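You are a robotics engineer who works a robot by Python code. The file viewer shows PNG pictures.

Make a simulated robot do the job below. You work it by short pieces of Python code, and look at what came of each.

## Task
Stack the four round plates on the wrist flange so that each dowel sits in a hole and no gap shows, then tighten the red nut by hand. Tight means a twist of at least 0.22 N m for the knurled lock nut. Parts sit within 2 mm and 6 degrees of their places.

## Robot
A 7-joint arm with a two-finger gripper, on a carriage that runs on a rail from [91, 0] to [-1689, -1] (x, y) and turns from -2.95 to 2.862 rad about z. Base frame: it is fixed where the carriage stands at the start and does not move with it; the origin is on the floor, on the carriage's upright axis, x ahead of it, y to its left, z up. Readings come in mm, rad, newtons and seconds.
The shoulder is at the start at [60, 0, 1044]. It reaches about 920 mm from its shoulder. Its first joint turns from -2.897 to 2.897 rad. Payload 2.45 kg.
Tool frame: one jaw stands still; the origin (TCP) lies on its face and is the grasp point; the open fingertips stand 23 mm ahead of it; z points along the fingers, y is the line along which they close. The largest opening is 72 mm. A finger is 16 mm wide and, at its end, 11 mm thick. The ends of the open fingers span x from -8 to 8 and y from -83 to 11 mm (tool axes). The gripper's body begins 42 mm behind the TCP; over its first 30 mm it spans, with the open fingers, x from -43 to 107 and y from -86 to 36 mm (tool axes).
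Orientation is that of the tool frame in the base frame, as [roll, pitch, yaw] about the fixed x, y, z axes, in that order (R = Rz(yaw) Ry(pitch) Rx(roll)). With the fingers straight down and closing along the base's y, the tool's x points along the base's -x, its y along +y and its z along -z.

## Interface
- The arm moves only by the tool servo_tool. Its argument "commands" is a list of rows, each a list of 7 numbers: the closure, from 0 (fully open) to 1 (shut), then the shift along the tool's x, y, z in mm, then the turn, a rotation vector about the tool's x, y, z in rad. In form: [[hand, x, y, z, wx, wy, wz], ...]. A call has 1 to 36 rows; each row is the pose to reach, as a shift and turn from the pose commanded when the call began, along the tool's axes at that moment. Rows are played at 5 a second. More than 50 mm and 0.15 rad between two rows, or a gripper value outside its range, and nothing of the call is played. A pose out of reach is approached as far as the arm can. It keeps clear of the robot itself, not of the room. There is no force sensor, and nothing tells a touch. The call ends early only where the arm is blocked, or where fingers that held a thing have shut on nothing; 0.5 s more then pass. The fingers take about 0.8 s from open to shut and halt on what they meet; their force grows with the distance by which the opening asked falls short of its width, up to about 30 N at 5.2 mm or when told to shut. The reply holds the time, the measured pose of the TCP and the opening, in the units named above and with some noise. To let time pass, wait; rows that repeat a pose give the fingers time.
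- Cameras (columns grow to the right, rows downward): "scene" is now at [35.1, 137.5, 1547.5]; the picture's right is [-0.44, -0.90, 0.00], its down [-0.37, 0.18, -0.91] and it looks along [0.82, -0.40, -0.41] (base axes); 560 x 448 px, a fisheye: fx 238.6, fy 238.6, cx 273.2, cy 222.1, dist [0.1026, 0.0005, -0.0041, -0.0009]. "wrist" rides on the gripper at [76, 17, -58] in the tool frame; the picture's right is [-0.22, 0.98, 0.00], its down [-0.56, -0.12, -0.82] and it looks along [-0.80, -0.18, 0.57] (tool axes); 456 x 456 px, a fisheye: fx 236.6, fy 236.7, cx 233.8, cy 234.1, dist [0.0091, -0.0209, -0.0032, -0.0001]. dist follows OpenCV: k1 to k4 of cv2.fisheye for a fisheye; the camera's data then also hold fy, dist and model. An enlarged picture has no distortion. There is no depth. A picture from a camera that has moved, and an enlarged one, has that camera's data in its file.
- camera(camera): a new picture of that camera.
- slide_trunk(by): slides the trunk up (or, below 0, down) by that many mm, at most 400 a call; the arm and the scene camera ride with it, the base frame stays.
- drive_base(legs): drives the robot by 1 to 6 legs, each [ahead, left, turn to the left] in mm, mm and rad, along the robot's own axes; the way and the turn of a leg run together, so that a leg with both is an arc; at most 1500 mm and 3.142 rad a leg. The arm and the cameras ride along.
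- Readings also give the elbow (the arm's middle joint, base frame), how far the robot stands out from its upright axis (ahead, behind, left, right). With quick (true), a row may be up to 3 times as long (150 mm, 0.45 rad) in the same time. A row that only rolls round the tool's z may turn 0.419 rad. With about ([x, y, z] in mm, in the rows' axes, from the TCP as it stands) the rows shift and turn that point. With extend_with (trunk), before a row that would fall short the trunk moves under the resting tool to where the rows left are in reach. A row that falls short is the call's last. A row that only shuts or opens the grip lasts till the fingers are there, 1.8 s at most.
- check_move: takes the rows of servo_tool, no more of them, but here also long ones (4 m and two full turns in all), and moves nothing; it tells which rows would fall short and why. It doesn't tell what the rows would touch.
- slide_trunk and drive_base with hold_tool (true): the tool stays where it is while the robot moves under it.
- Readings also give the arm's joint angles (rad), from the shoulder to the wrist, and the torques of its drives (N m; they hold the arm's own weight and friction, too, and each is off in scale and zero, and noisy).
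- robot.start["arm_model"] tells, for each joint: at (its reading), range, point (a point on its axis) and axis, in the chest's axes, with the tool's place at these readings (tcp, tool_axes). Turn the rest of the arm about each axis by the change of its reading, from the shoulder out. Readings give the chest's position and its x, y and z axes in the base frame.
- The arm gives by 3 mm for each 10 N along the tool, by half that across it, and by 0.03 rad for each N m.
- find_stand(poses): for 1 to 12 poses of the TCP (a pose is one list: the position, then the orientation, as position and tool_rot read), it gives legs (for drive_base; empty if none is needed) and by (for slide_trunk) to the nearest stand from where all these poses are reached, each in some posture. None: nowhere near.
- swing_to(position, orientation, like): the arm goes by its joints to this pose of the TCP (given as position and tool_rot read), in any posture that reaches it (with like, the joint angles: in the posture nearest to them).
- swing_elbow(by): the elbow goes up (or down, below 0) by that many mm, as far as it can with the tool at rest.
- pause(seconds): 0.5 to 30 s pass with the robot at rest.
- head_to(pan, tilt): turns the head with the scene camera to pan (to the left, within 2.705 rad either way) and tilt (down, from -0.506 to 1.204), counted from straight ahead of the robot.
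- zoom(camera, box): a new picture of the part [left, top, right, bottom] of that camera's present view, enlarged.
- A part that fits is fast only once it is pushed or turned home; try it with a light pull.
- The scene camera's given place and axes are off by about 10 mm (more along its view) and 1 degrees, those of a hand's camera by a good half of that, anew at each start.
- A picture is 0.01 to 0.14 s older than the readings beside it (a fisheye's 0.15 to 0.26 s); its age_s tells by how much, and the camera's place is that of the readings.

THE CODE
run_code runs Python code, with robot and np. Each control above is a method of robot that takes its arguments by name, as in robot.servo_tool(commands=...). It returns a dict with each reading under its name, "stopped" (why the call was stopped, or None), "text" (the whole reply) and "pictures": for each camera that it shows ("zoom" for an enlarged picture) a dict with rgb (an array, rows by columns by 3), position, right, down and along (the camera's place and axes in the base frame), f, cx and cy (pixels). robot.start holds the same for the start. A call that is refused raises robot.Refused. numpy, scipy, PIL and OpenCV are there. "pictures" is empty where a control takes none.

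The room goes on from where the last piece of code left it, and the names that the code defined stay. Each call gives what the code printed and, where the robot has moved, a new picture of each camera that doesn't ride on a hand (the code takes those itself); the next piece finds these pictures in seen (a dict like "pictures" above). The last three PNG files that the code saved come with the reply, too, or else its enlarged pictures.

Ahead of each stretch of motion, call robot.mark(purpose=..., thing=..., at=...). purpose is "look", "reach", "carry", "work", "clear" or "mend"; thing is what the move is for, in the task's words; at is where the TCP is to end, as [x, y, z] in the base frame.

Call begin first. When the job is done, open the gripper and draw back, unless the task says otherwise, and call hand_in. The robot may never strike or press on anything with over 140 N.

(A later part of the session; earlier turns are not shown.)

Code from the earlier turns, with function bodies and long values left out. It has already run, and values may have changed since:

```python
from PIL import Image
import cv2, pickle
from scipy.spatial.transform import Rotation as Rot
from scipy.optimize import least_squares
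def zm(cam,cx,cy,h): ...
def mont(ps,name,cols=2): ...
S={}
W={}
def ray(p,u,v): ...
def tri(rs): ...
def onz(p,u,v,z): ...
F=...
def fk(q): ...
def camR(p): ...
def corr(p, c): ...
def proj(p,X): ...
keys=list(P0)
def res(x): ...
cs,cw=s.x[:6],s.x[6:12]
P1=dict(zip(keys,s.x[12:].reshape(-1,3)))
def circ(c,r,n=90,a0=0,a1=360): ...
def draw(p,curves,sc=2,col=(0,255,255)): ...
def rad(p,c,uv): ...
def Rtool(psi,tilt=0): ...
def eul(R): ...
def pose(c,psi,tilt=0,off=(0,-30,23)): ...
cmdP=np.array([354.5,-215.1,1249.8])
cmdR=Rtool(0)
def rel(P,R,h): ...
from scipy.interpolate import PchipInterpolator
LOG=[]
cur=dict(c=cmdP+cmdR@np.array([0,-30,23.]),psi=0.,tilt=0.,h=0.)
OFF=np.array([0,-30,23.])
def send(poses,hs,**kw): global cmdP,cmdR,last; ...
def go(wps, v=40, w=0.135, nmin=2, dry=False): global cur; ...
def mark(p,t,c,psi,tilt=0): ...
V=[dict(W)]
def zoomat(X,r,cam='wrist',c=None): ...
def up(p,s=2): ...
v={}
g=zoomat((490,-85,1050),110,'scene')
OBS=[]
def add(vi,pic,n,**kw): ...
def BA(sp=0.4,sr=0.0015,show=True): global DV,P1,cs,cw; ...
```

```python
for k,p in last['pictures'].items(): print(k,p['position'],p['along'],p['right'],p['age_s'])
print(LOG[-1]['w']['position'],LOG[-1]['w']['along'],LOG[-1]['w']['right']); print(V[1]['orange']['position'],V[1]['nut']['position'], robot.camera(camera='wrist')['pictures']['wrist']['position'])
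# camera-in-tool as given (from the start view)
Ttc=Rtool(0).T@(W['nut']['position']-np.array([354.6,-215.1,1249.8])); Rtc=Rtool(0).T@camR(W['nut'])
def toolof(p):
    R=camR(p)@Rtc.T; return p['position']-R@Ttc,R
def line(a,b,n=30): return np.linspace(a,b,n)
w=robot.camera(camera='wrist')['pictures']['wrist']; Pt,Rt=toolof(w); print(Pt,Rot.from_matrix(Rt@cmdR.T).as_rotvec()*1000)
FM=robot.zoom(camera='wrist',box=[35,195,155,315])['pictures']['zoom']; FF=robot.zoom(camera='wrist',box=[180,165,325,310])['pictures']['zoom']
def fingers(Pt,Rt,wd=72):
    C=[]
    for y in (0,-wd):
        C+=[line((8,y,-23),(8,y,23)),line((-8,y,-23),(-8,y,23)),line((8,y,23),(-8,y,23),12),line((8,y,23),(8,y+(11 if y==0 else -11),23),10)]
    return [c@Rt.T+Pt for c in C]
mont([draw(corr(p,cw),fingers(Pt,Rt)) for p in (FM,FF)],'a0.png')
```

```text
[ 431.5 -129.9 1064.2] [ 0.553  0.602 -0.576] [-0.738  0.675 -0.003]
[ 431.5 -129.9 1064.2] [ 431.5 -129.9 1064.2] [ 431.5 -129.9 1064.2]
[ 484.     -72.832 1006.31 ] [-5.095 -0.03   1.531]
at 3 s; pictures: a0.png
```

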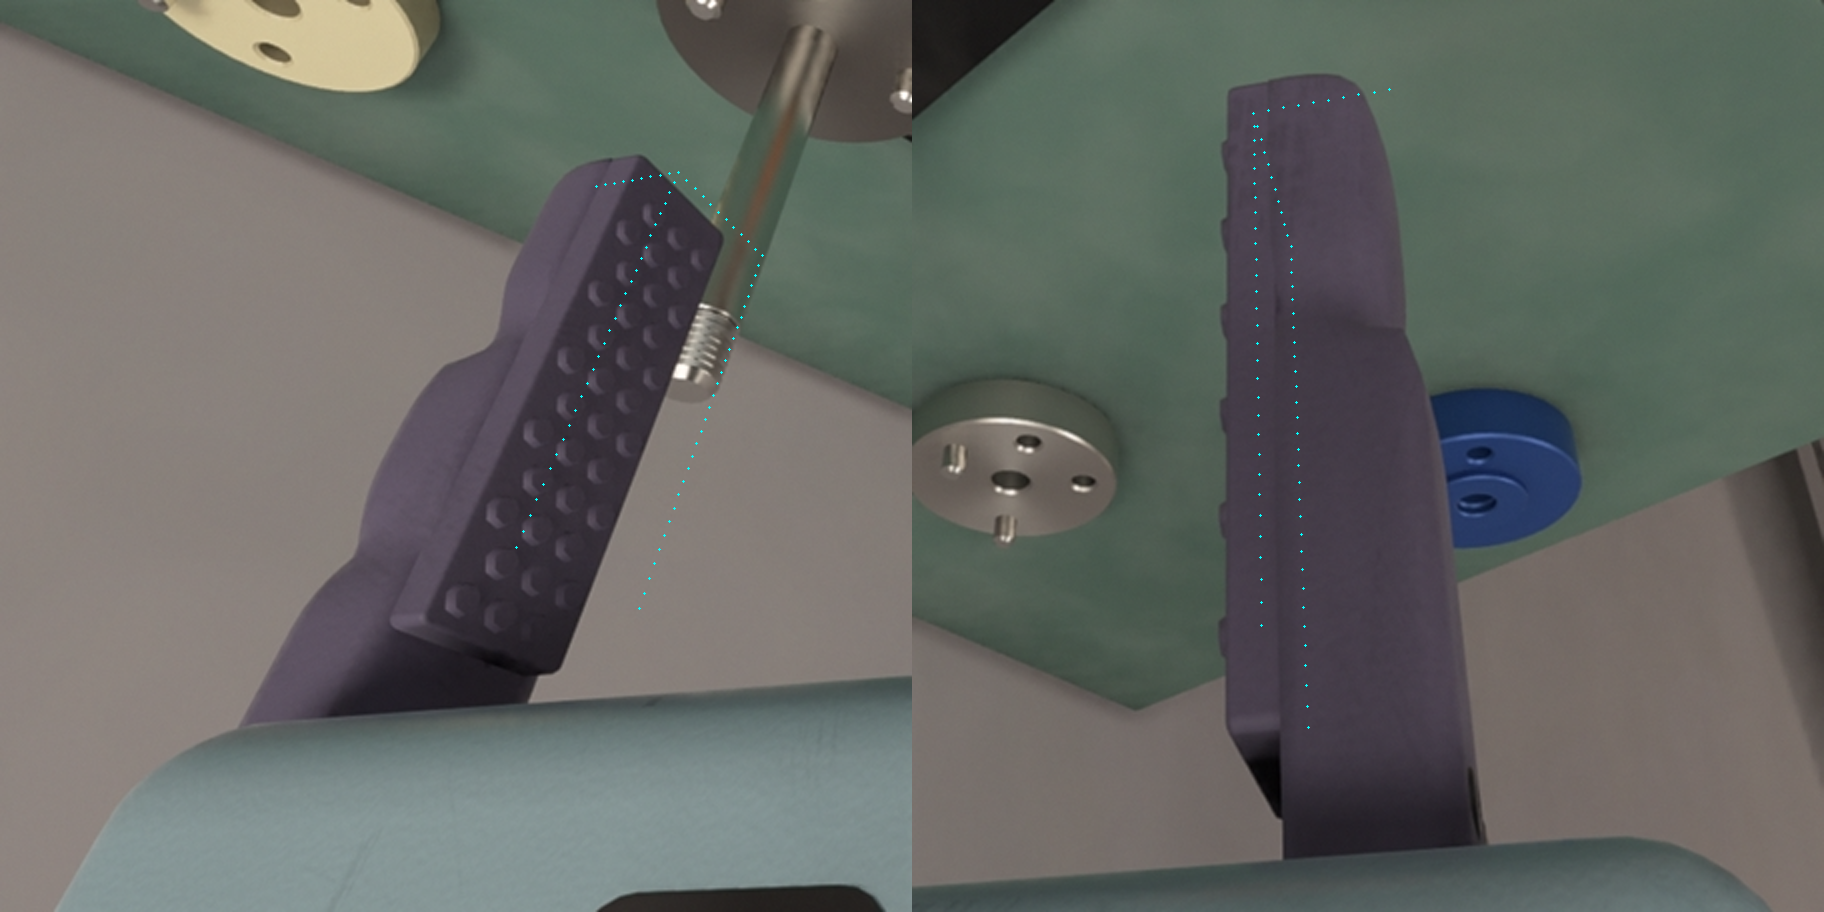

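```python
def intool(p):
    q=dict(p); q['position']=Ttc; q['right'],q['down'],q['along']=Rtc.T; return q
def ldist(p,A,B,uv):
    a,b=proj(p,np.array([A,B],float)); d=(b-a)/np.linalg.norm(b-a); e=(np.array(uv)+.5)/2-.5-a; return d[0]*e[1]-d[1]*e[0]
def fres(b,g):
    e,zb,hw,zt=g; m=corr(intool(FM),b); f=corr(intool(FF),b); ym=-71.9-e; yf=e; r=[]
    for uv in [(718,250),(565,658)]: r.append(ldist(m,(-hw,ym,0),(-hw,ym,10),uv))
    for uv in [(638,163),(412,622)]: r.append(ldist(m,(hw,ym,0),(hw,ym,10),uv)*.5)
    for uv in [(648,162),(718,231)]: r.append(ldist(m,(hw,ym,zt),(-hw,ym,zt),uv))
    for uv in [(420,631),(555,671)]: r.append(ldist(m,(hw,ym,zb),(-hw,ym,zb),uv)*.5)
    for uv in [(316,110),(314.5,700)]: r.append(ldist(f,(hw,yf,0),(hw,yf,10),uv))
    for uv in [(325,86),(352,82)]: r.append(ldist(f,(hw,0,zt),(hw,10,zt),uv))
    for uv in [(318,733),(362,812)]: r.append(ldist(f,(hw,yf,zb),(-hw,yf,zb),uv))
    return np.r_[np.array(r)/1.0,(e-.2)/.3,(hw-7.9)/.3,(zt-22.9)/.3]
s=least_squares(lambda x:np.r_[fres(x[:6],x[6:]),x[:6]/[4,4,6,.007,.007,.007]],np.r_[np.zeros(6),0,-23,8,23],x_scale='jac')
print(s.x[:3],s.x[3:6]*1000,s.x[6:],s.fun); print(np.sqrt(np.diag(np.linalg.inv(s.jac.T@s.jac))))
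gf=s.x[6:]; cwf=s.x[:6]
r=robot.pause(seconds=0.5); print(r['position'],r['tool_rot'],r['joint angles'],r['joint torques'],r['clock'], robot.camera(camera='wrist')['pictures']['wrist']['position'])
print(fk(r['joint angles'])[0]+r['chest position'])
```

```text
[-1.163  1.521 -2.855] [ 3.045  8.268 -1.351] [  0.225 -30.291   7.68   22.911] [-0.979  0.478  0.965 -1.286 -0.609 -0.576  1.938 -0.84  -0.649 -0.358  0.285  0.588 -0.659 -0.303  0.083 -0.734  0.037 -0.291  0.38  -0.476  0.435
  1.181 -0.193]
[0.502 0.657 1.117 0.005 0.004 0.002 0.29  0.619 0.157 0.299]
[485.0, -74.2, 1008.3] [-3.139, 0.0, -2.094] [0.319, 0.386, 0.185, 2.035, -0.332, 0.848, -1.335] [-0.6, -18.1, 1.71, -6.42, -0.08, -0.18, 0.08] 3.1 [ 431.4 -130.1 1064.3]
[ 483.095  -73.937 1008.372]
at 3 s; pictures: scene
```

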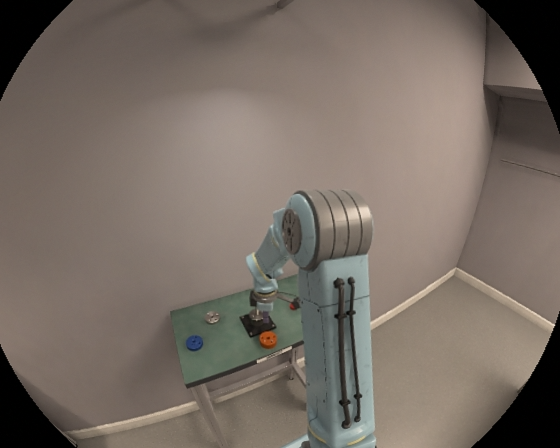

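```python
def BA(sp=0.8,sr=0.002,show=True):
    global cs,cw,P1,DV,gf
    ks=list(dict.fromkeys(o[2] for o in OBS)); vs=sorted({o[0] for o in OBS if o[0]!='s'}); nv=len(vs)
    def un(x): return x[:6],x[6:12],x[12:16],dict(zip(vs,x[16:16+6*nv].reshape(-1,6))),dict(zip(ks,x[16+6*nv:].reshape(-1,3)))
    grp={}
    for i,(vi,p,k,uv) in enumerate(OBS): grp.setdefault((vi,id(p)),[p,[]])[1].append(i)
    def res(x):
        a,b,g,dv,P=un(x); E=np.zeros((len(OBS),2))
        for (vi,_),(p,ii) in grp.items():
            E[ii]=(proj(corr(p,a if vi=='s' else b+dv[vi]),np.array([P[OBS[i][2]] for i in ii]))-np.array([OBS[i][3] for i in ii]))/0.7
        r=list(E.ravel())
        for n in {k[0] for k in ks}:
            for i,j in [('h1','h2'),('d1','d2'),('s1','s2'),('s2','s3'),('s3','s4')]+([('c','h1')] if not n.startswith('blue') else []):
                if (n,i) in P and (n,j) in P: r.append((P[n,i][2]-P[n,j][2])*10)
        r+=list(a/[7,7,12,.012,.012,.012]); r+=list(b/[4,4,6,.007,.007,.007]); r+=list(fres(b,g))
        for d in dv.values(): r+=list(d/[sp,sp,sp,sr,sr,sr])
        return np.array(r)
    s=least_squares(res,np.r_[cs,cw,gf,np.zeros(6*nv),np.ravel([P1[k] for k in ks])],x_scale='jac',loss='soft_l1',max_nfev=40)
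    cs,cw,gf,DV,P=un(s.x); P1.update(P); sd=np.sqrt(np.diag(np.linalg.pinv(s.jac.T@s.jac)))
    print('cs',cs,'cw',cw[:3],cw[3:]*1000,'sd',sd[6:9],sd[9:12]*1000,'gf',gf,'rms',np.sqrt(np.mean(s.fun**2)))
    for k,d in DV.items(): print(k,d[:3],d[3:]*1000)
    for o,e in zip(OBS,s.fun[:2*len(OBS)].reshape(-1,2)):
        if np.hypot(*e)>2.5: print('big',o[0],o[2],e*.7)
    if show:
        for k in ks: print(k,P[k])
V[1]['FF']=FF; V[1]['FM']=FM
add(1,'FF','blue',c=((1477-912)/2,503/2),h1=((1479-912)/2,454/2))
BA()
def vp(vi,k): return corr(V[vi][k],cw+DV.get(vi,0))
def ortho(p,c,half=36,ppm=12,R=np.eye(3)):
    n=int(2*half*ppm); g=(np.arange(n)+.5)/ppm-half; X,Y=np.meshgrid(g,-g)
    uv=proj(p,np.array(c)+np.c_[X.ravel(),Y.ravel(),np.zeros(n*n)]@R.T).reshape(n,n,2).astype(np.float32)
    return cv2.remap(p['rgb'],uv[...,0],uv[...,1],cv2.INTER_CUBIC)
oc=P1['orange','c']; fc=np.mean([P1['flange',k] for k in ('s1','s2','s3','s4')],0); print(fc); zf=P1['flange','d1'][2]-8
mont([draw(vp(1,'orange'),[circ(oc,29.5),circ(oc-[0,0,24],29.5),circ(oc,5.5,20),circ(P1['orange','h2'],3.5,16)]),draw(vp(1,'flange'),[circ([*fc[:2],zf],29.5),circ([*fc[:2],zf],5,20),circ([*P1['flange','d2'][:2],zf],3,16),circ([*P1['flange','d1'][:2],zf],3,16)])],'a0.png')
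zt=P1['flange','top'][2]
mont([draw(vp(0,'flange'),[circ([*fc[:2],zf],29.5),circ([*fc[:2],zf],5,20),circ([*fc[:2],zt],4,20)]),draw(vp(1,'rod'),[circ([*fc[:2],zt],4,20),circ([*fc[:2],zt-15],5,20)])],'a1.png')
```

```text
cs [10.761  8.672 -6.507 -0.003 -0.003  0.001] cw [-1.751  1.801 -4.096] [ 4.063 15.958 -2.816] sd [0.529 0.463 0.991] [2.507 3.834 2.705] gf [  0.297 -30.712   7.786  22.905] rms 0.8362209682477891
0 [ 0.242 -0.437 -0.311] [ 0.827 -0.343 -0.235]
1 [-0.737  0.241 -0.021] [-0.42   0.838  0.58 ]
big 0 ('flange', 'top') [ 5.073 -0.089]
('blue', 'c') [596.139 150.56  865.107]
('blue', 'h1') [584.083 134.392 862.566]
('blue', 'h2') [614.181 141.467 862.566]
('steel', 'c') [689.762  61.48  859.936]
('steel', 'h1') [675.158  75.15  859.943]
('steel', 'h2') [671.927  52.369 859.95 ]
('steel', 'd1') [705.152  72.965 868.236]
('steel', 'd2') [687.753  40.714 868.235]
('cream', 'c') [ 720.448 -170.177  858.125]
('cream', 'h1') [ 740.405 -166.097  858.125]
('cream', 'h2') [ 704.8   -157.802  858.123]
('cream', 'd1') [ 730.006 -187.143  867.425]
('cream', 'd2') [ 700.494 -177.187  867.414]
('orange', 'c') [504.109 -85.971 869.954]
('orange', 'h1') [513.85  -68.294 869.954]
('orange', 'h2') [ 501.158 -106.003  869.955]
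('orange', 'd1') [493.872 -68.694 877.505]
('orange', 'd2') [484.581 -89.907 877.512]
('flange', 'top') [598.204 -86.968 979.924]
('flange', 'd1') [592.909 -68.309 903.727]
('flange', 'd2') [ 600.155 -107.608  903.725]
('flange', 's1') [642.698 -43.636 857.704]
('flange', 's2') [ 556.565 -131.057  857.707]
('flange', 's3') [ 643.088 -130.484  857.709]
('nut', 'c') [ 608.575 -248.163  862.587]
('flange', 's4') [556.351 -44.17  857.704]
[599.676 -87.337 857.706]
at 3 s; pictures: a0.png, a1.png
```

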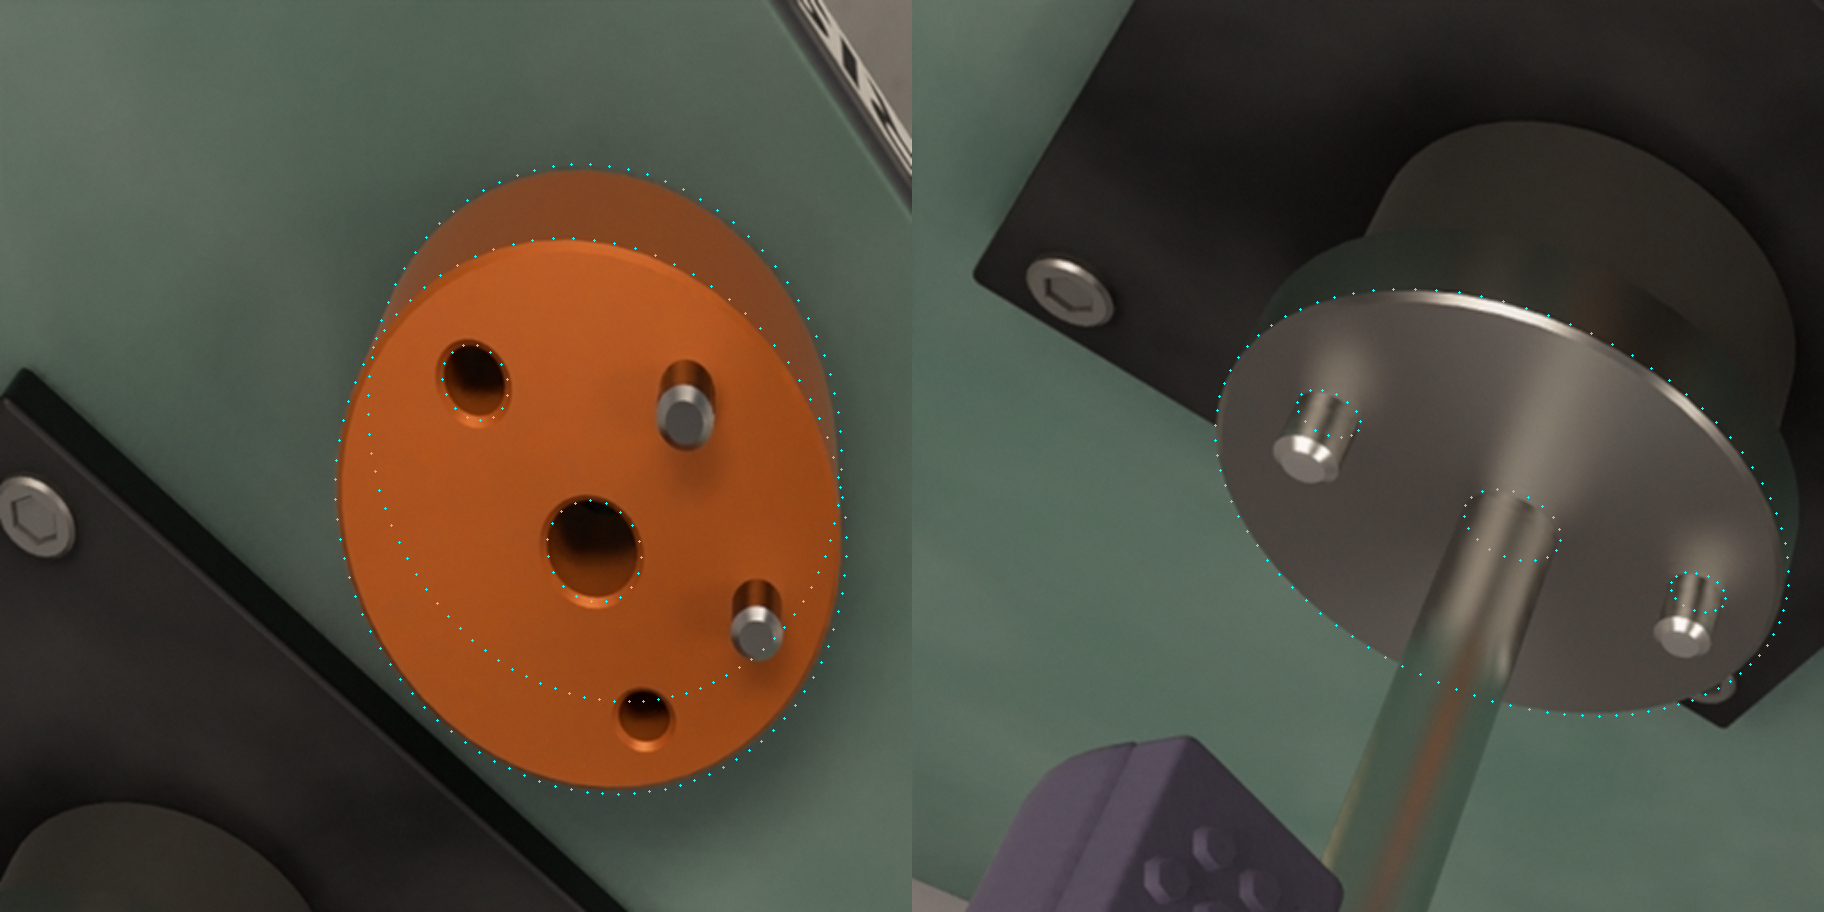

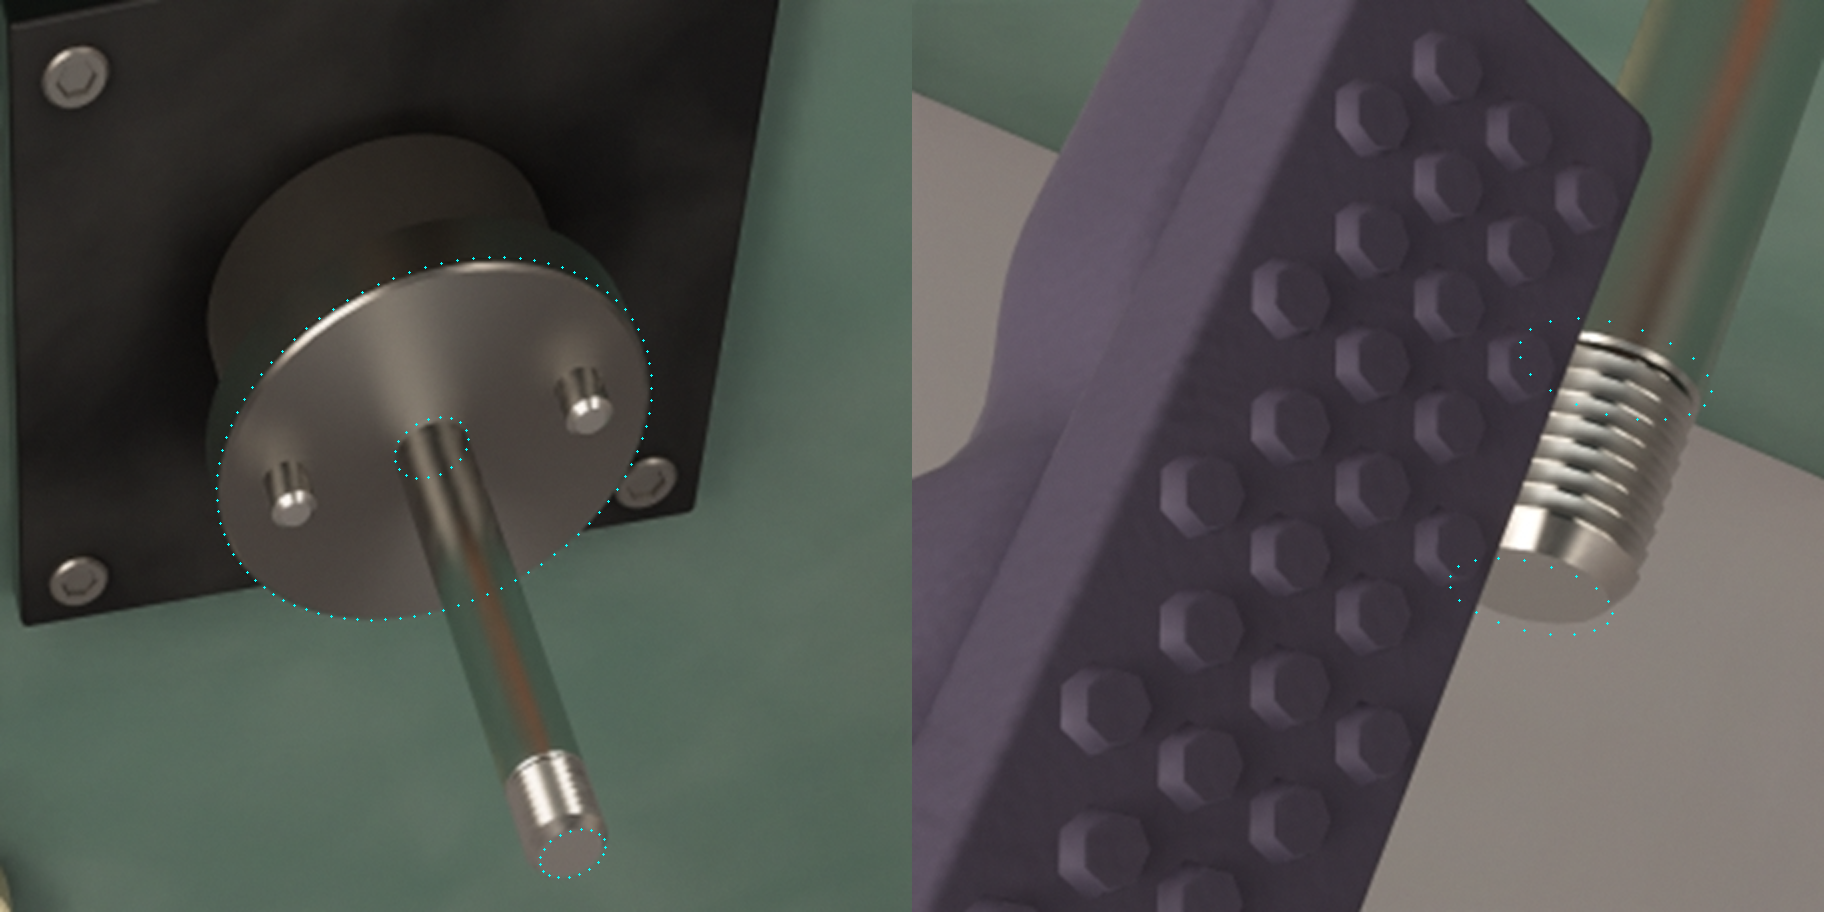

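```python
for i,o in enumerate(OBS):
    if o[0]==0 and o[2]==('flange','top'): OBS[i]=(0,o[1],o[2],(286.3,426.3))
OFF=np.array([0,-29,23.]); cur['c']=cmdP+cmdR@OFF
def delta():
    Pt,Rt=toolof(LOG[-1]['w']); d=Pt+Rt@OFF-(cmdP+cmdR@OFF); rv=Rot.from_matrix(Rt@cmdR.T).as_rotvec()
    print('cam-derived minus cmd',d,rv*1000); return d,rv
d,_=delta()
ty=Rtool(60)[:,1]
mark('reach','orange plate',(504,-86,863.5),60)
go([dict(c=np.array([504.1,-86,884])-d+ty*4)])
delta()
v={}; v['orange']=zoomat((504,-86,866),38); v['flange']=zoomat((600,-87,890),40); v['rod']=zoomat((600,-87,970),20); v['base']=zoomat((580,-87,858),62)
v['steel']=zoomat((690,61,858),45); v['blue']=zoomat((596,150,858),45)
V.append(v)
mont([up(v[k]) for k in ['orange','flange']],'a0.png')
mont([v['rod'],v['base'],v['steel'],LOG[-1]['w']],'a1.png')
```

```text
cam-derived minus cmd [-1.996  2.089 -1.615] [-5.095 -0.03   1.531]
5 rows; stopped: None t 4.4 cmd [477.517 -71.589 908.615] err [-0.517 -0.211 -0.815] roterr [-0.003 -0.001  0.   ] w 71.8
 q [0.276, 0.571, 0.136, 2.133, -0.311, 0.517, -1.178] tau [-0.9, -20.22, 1.62, -4.17, -0.05, -0.32, 0.12] chest [-0.9, -0.1, 1044.4]
cam-derived minus cmd [ 0.612  1.128 -1.153] [-4.584 -0.731  0.36 ]
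at 4 s; pictures: scene, a0.png, a1.png
```

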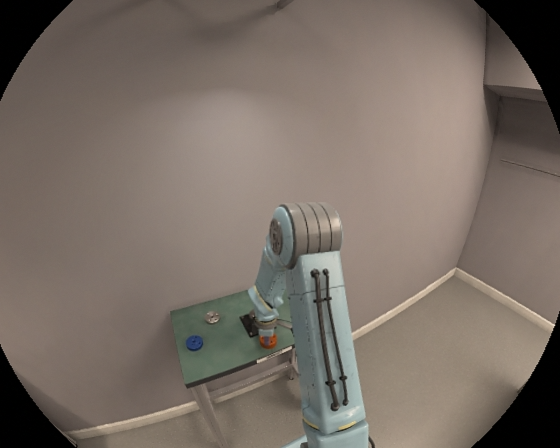

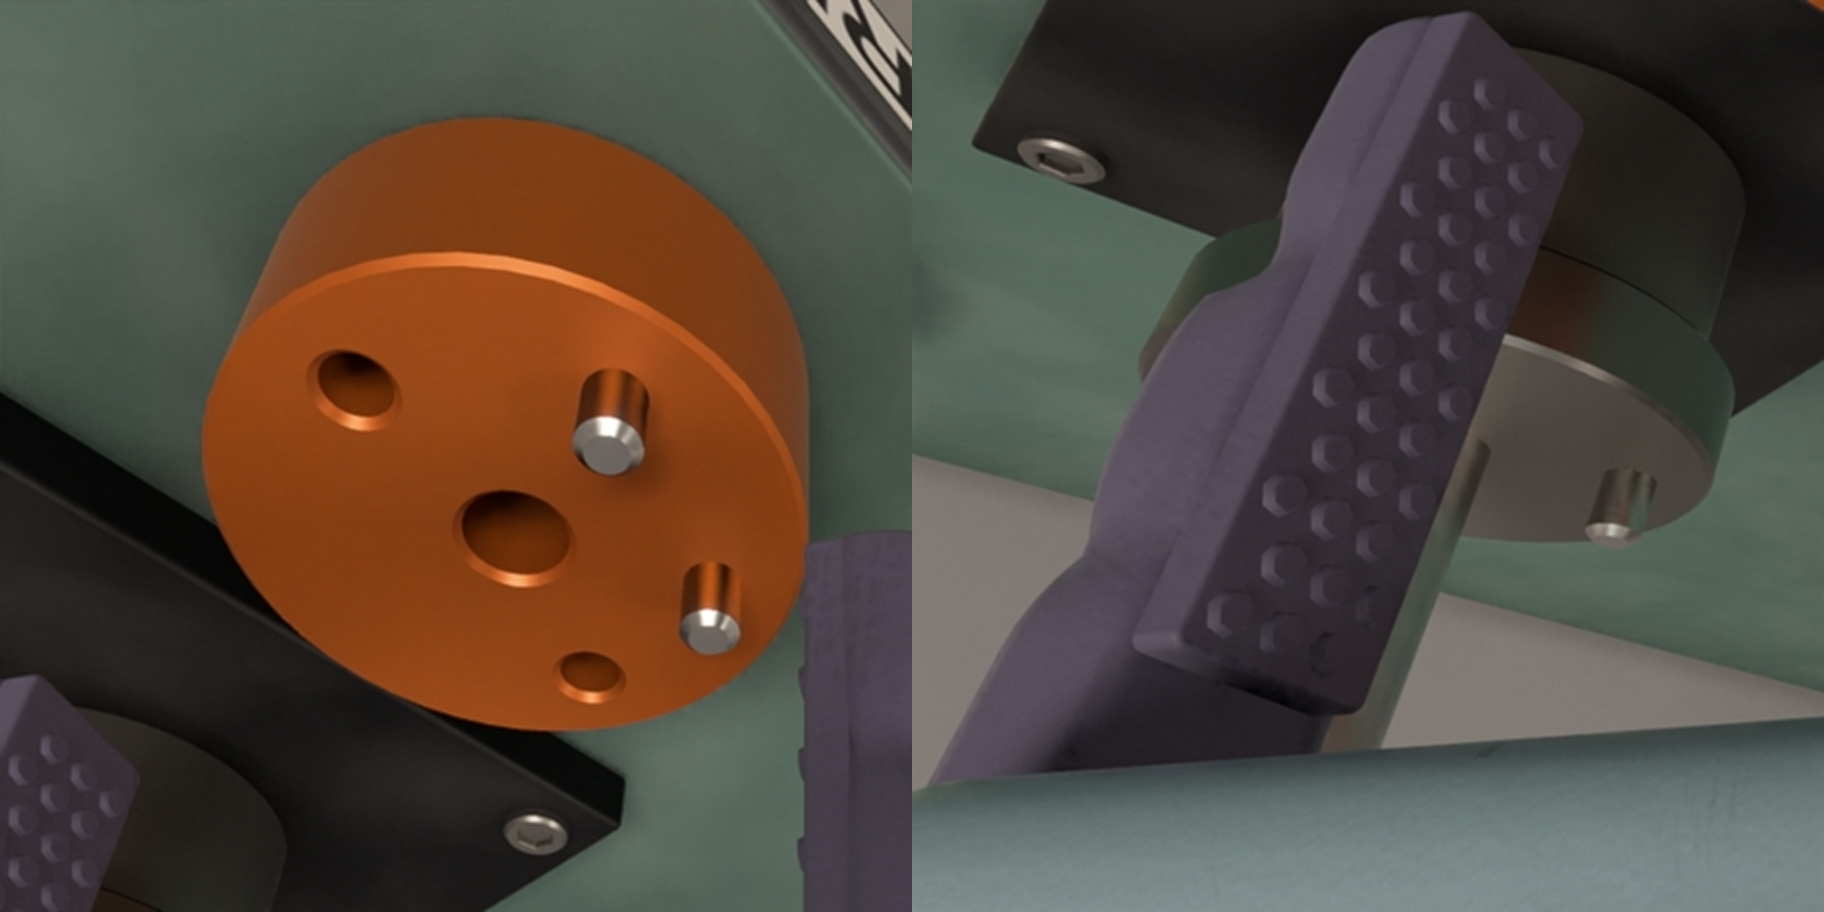

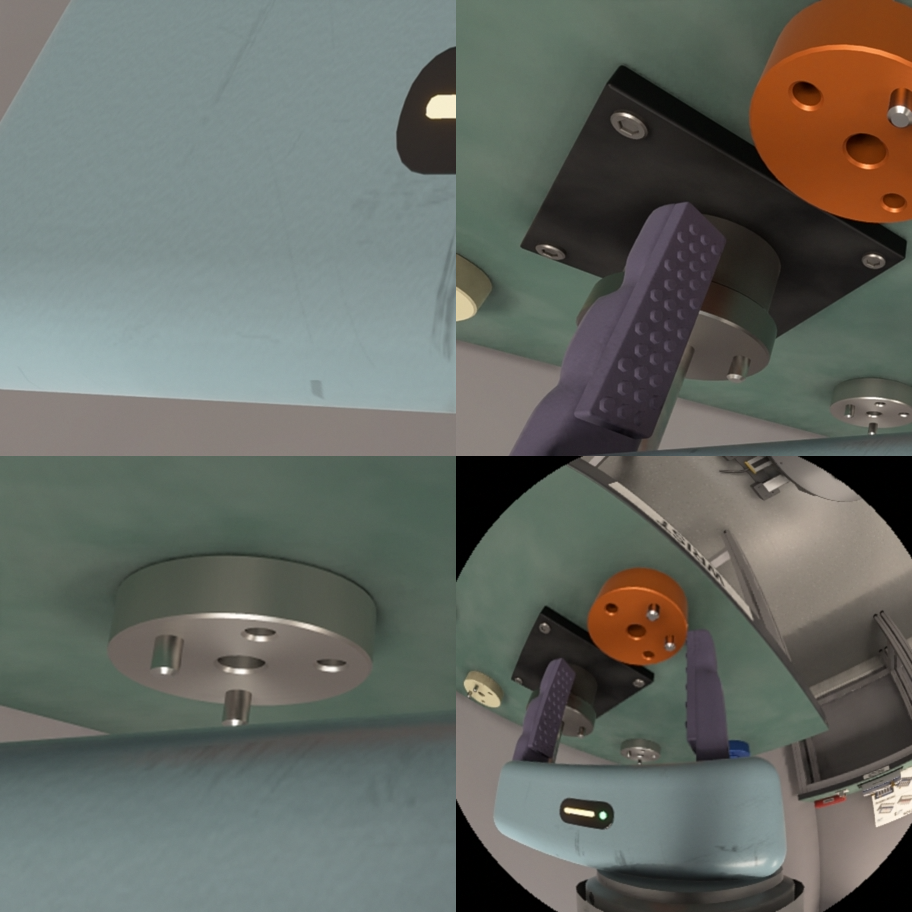

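```python
def u2(x,y): return (((x%912)+.5)/2-.5,((y%912)+.5)/2-.5)
add(2,'orange','orange',c=u2(515,537.5),h2=u2(355,390),h1=u2(590.5,678),d2=u2(607,455),d1=u2(710,639))
add(2,'orange','flange',s4=u2(535.5,835.5)); add(2,'flange','flange',d1=u2(1613,539),s3=u2(1061,162)); add(2,'base','flange',s2=(172.5,126))
add(2,'steel','steel',c=(241,208),h2=(258.5,178.5),h1=(331,209.5),d2=(165,220))
BA()
def intoolframe(X,vi):
    p=corr(next(iter(V[vi].values())),DV.get(vi,np.zeros(6))); Pt,Rt=toolof(p); return (np.array(X)-Pt)@Rt
print(intoolframe(P1['orange','c'],2))
for vi in (1,2):
    p=next(iter(V[vi].values())); print(vi,toolof(p)[0],toolof(corr(p,DV[vi]))[0],LOG[vi-1]['P'],LOG[vi-1]['cmdP'])
oc=P1['orange','c']
mont([draw(vp(2,'orange'),[circ(oc-[0,0,.8],29),circ(oc-[0,0,23.2],29),circ(oc,6.3,30),circ(P1['orange','h2'],4.2,26),circ(P1['orange','h1'],4.2,26),circ(P1['orange','d2'],2,16),circ([*P1['orange','d2'][:2],oc[2]],3,16)]),ortho(vp(2,'orange'),oc,38)],'a0.png')
```

```text
cs [ 8.907  6.829 -9.629 -0.005 -0.002 -0.   ] cw [-1.831  1.777 -3.935] [ 4.051 16.254 -2.724] sd [0.496 0.438 0.926] [2.218 3.471 2.669] gf [  0.242 -30.652   7.775  22.906] rms 0.743873832419064
0 [ 0.077 -0.406 -0.464] [ 0.912 -0.433 -0.077]
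1 [-1.285 -0.092  1.166] [0.378 1.14  1.234]
2 [ 0.143  0.384 -0.617] [-0.975 -0.118 -0.526]
big 0 ('flange', 'top') [ 1.846 -2.793]
big 1 ('steel', 'd2') [ 0.927 -1.665]
('blue', 'c') [598.247 152.851 862.22 ]
('blue', 'h1') [586.104 136.575 859.657]
('blue', 'h2') [616.413 143.689 859.655]
('steel', 'c') [692.373  63.085 857.073]
('steel', 'h1') [677.708  76.914 857.098]
('steel', 'h2') [674.488  53.894 857.103]
('steel', 'd1') [707.869  74.67  865.45 ]
('steel', 'd2') [690.245  42.286 865.45 ]
('cream', 'c') [ 723.014 -170.116  855.452]
('cream', 'h1') [ 743.068 -166.007  855.452]
('cream', 'h2') [ 707.278 -157.664  855.45 ]
('cream', 'd1') [ 732.598 -187.171  864.825]
('cream', 'd2') [ 702.93  -177.169  864.814]
('orange', 'c') [505.466 -85.458 867.217]
('orange', 'h1') [515.303 -67.52  867.23 ]
('orange', 'h2') [ 502.507 -105.511  867.233]
('orange', 'd1') [495.075 -67.973 875.111]
('orange', 'd2') [485.789 -89.359 875.121]
('flange', 'top') [600.838 -86.273 977.783]
('flange', 'd1') [594.879 -67.619 901.279]
('flange', 'd2') [ 602.173 -107.167  901.278]
('flange', 's1') [645.04  -42.717 854.778]
('flange', 's2') [ 558.368 -130.776  854.78 ]
('flange', 's3') [ 645.473 -130.174  854.772]
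('nut', 'c') [ 610.284 -248.501  860.228]
('flange', 's4') [558.128 -43.354 854.753]
[ -0.897 -31.271  41.016]
1 [ 484.     -72.832 1006.31 ] [ 485.459  -72.977 1005.538] [ 485.   -73.9 1008.2] [ 486.019  -75.    1008.   ]
2 [478.107 -70.364 907.376] [477.856 -70.443 908.121] [477.  -71.8 907.8] [477.517 -71.589 908.615]
at 4 s; pictures: a0.png
```

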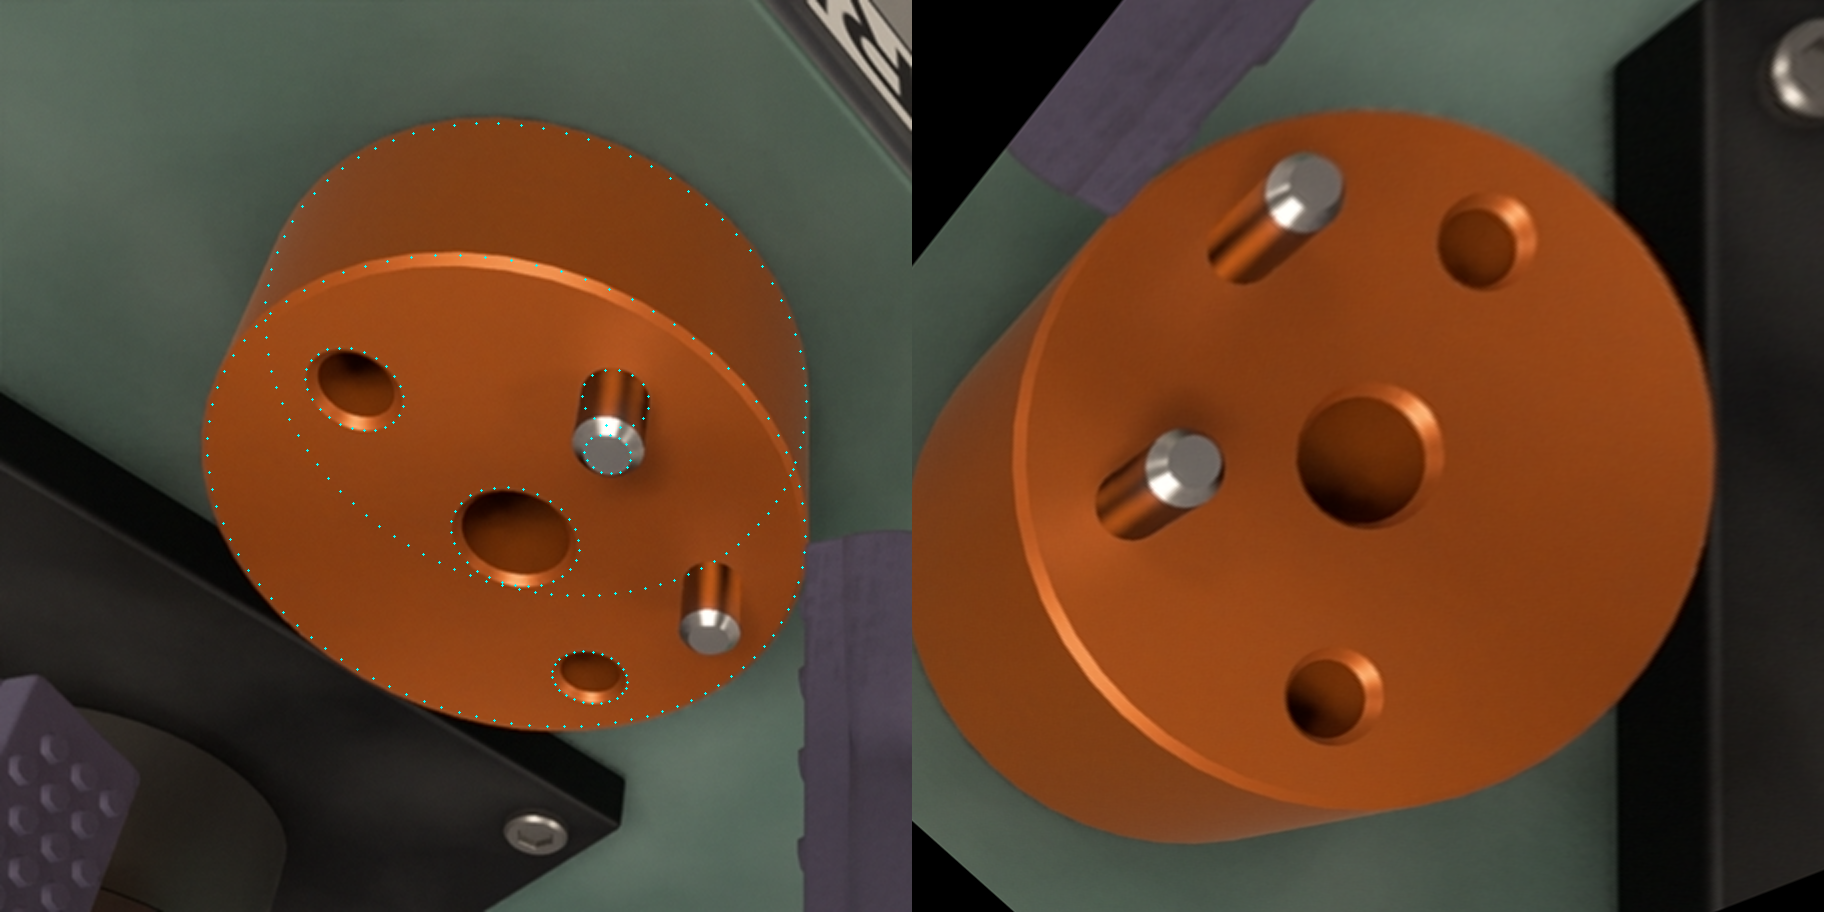

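```python
def grip(h):
    r=send([(cmdP,cmdR)],[h]); cur['h']=h; return r
tgt=cur['c']+cmdR@np.array([-0.9,-1.1,24.5])
mark('reach','orange plate',tgt,60)
go([dict(c=tgt,h=0.07)],v=14)
grip(0.35); delta()
v={}; v['orange']=zoomat((505,-85.5,863),38); V.append(v)
print(intoolframe(P1['orange','c'],3))
mont([draw(vp(3,'orange'),[circ(oc-[0,0,.8],29.2),circ(oc-[0,0,23.2],29.2),circ(oc,6.1,30),circ(P1['orange','h2'],4.1,26),circ(P1['orange','h1'],4.1,26),circ(P1['flange','s4'],4,16)]),up(LOG[-1]['w'])],'a0.png')
```

```text
4 rows; stopped: None t 5.5 cmd [478.92  -71.36  884.115] err [-0.32   0.96  -0.415] roterr [-0.003 -0.     0.   ] w 67.1
 q [0.258, 0.627, 0.12, 2.136, -0.309, 0.449, -1.143] tau [-0.48, -20.93, 1.18, -4.08, -0.01, -0.27, 0.13] chest [-0.8, -0.0, 1044.4]
1 rows; stopped: None t 6.3 cmd [478.92  -71.36  884.115] err [-0.12   0.66  -0.115] roterr [-0.003 -0.001  0.   ] w 57.1
 q [0.26, 0.625, 0.12, 2.136, -0.309, 0.45, -1.143] tau [-0.22, -19.58, 2.23, -3.78, -0.01, 0.09, 0.03] chest [-0.8, -0.1, 1044.4]
cam-derived minus cmd [ 0.622  0.403 -0.339] [-4.758 -1.012  0.589]
[ -0.38  -29.722  16.56 ]
at 6 s; pictures: scene, a0.png
```

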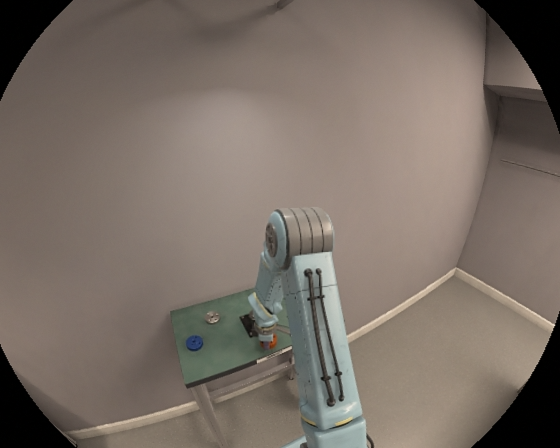

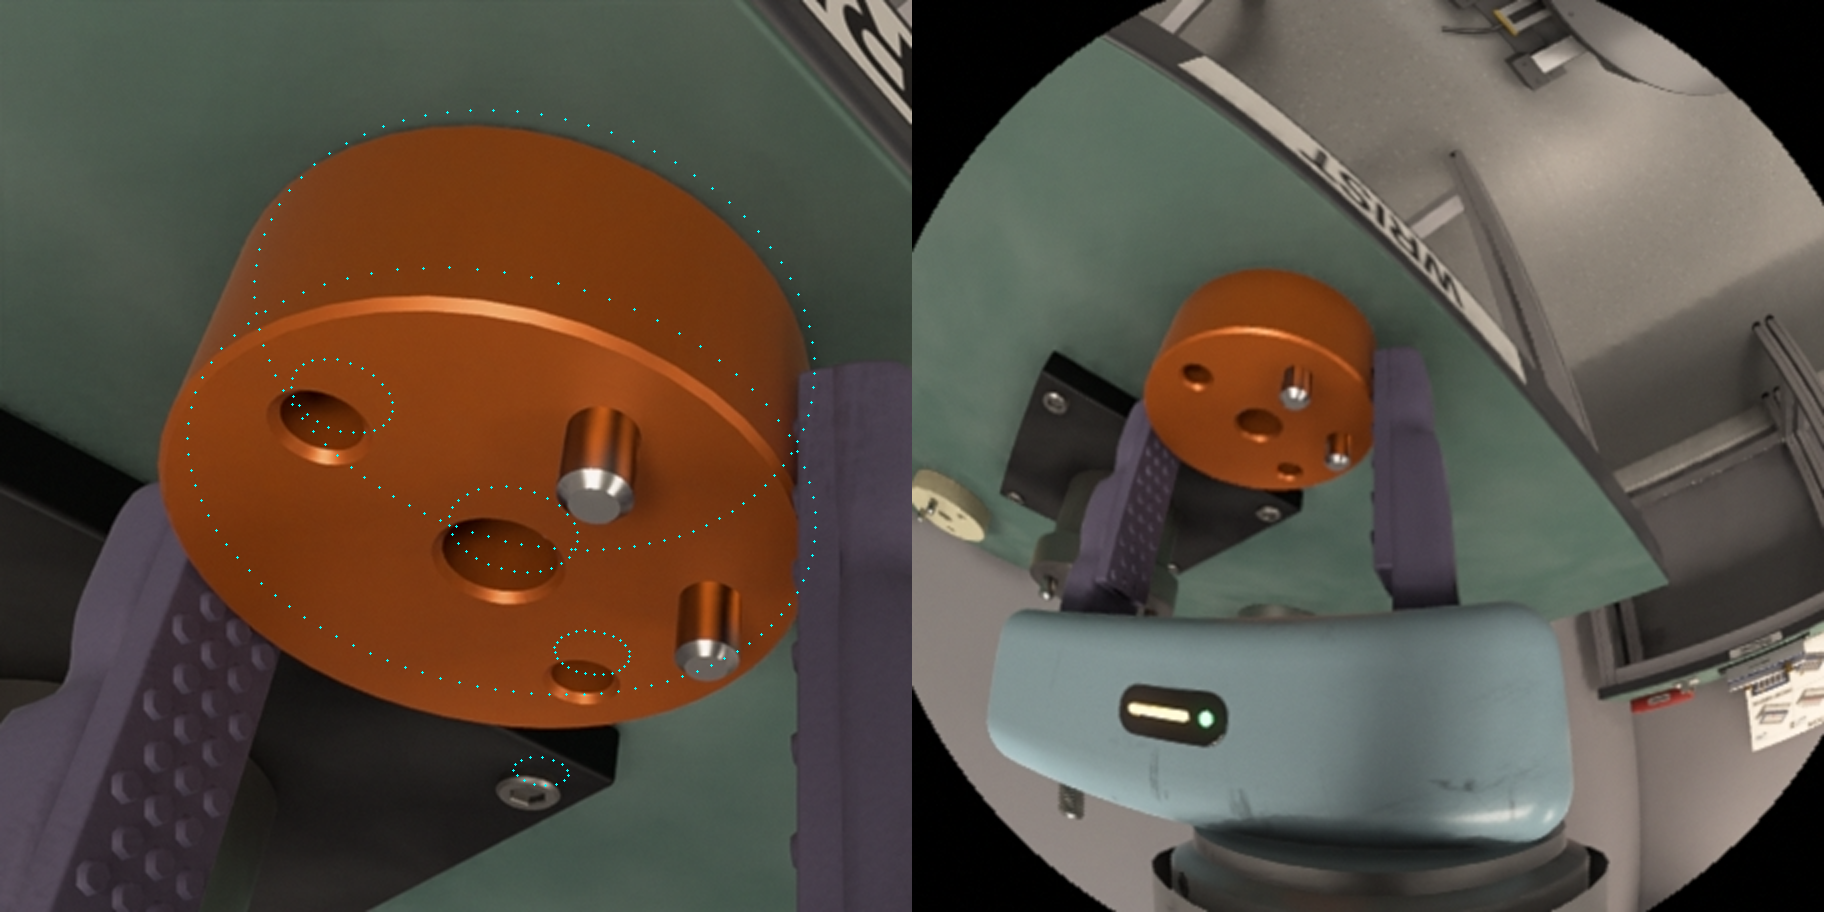

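```python
V[3]['base']=zoomat((580,-87,858),62); V[3]['o2']=zoomat((505,-85.5,863),38); V[3]['cream']=zoomat((723,-170,853),45)
print(V[3]['o2']['position'],V[3]['orange']['position'],V[3]['orange']['age_s'],V[3]['o2']['age_s'],[V[2][k]['age_s'] for k in V[2]],[V[2][k]['position'] for k in V[2]])
mont([up(V[3]['base']),up(V[3]['o2'])],'a0.png')
def pnp(obs,sp=5,sr=.02):
    def res(d): return np.r_[np.ravel([proj(corr(p,cw+d),X)[0]-uv for p,X,uv in obs])/.5,d/[sp,sp,sp,sr,sr,sr]]
    s=least_squares(res,np.zeros(6),x_scale='jac'); p=obs[0][0]
    a,Ra=toolof(p); b,Rb=toolof(corr(p,s.x)); print('tool shift',b-a,'rot',Rot.from_matrix(Rb@Ra.T).as_rotvec()*1000,'res',s.fun[:-6]*.5); return s.x
p=V[3]['orange']
ob=[(p,P1['orange',k],u2(*uv)) for k,uv in dict(c=(499,561),h2=(320,427),h1=(583,683),d2=(595,506),d1=(706,666)).items()]
pnp(ob); pnp(ob+[(p,P1['flange','s4'],u2(528,794))])
```

```text
[ 426.9 -127.9  941.5] [ 426.9 -127.9  941.5] 0.256 0.256 [0.255, 0.255, 0.255, 0.255, 0.255, 0.255] [array([ 425.5, -127.4,  965.2]), array([ 425.5, -127.4,  965.2]), array([ 425.5, -127.4,  965.2]), array([ 425.5, -127.4,  965.2]), array([ 425.5, -127.4,  965.2]), array([ 425.5, -127.4,  965.2])]
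tool shift [ 0.136  0.892 -4.539] rot [ 2.215 -1.136 -0.268] res [ 0.306  0.131  0.091  0.235 -0.522 -0.422 -0.287 -0.443  0.388  0.49 ]
tool shift [ 0.112  0.753 -4.453] rot [5.759 1.657 5.052] res [ 0.036  0.123  0.077  0.19  -1.198 -0.476  0.27  -0.355  0.242  0.449  0.559  0.067]
at 6 s; pictures: a0.png
```

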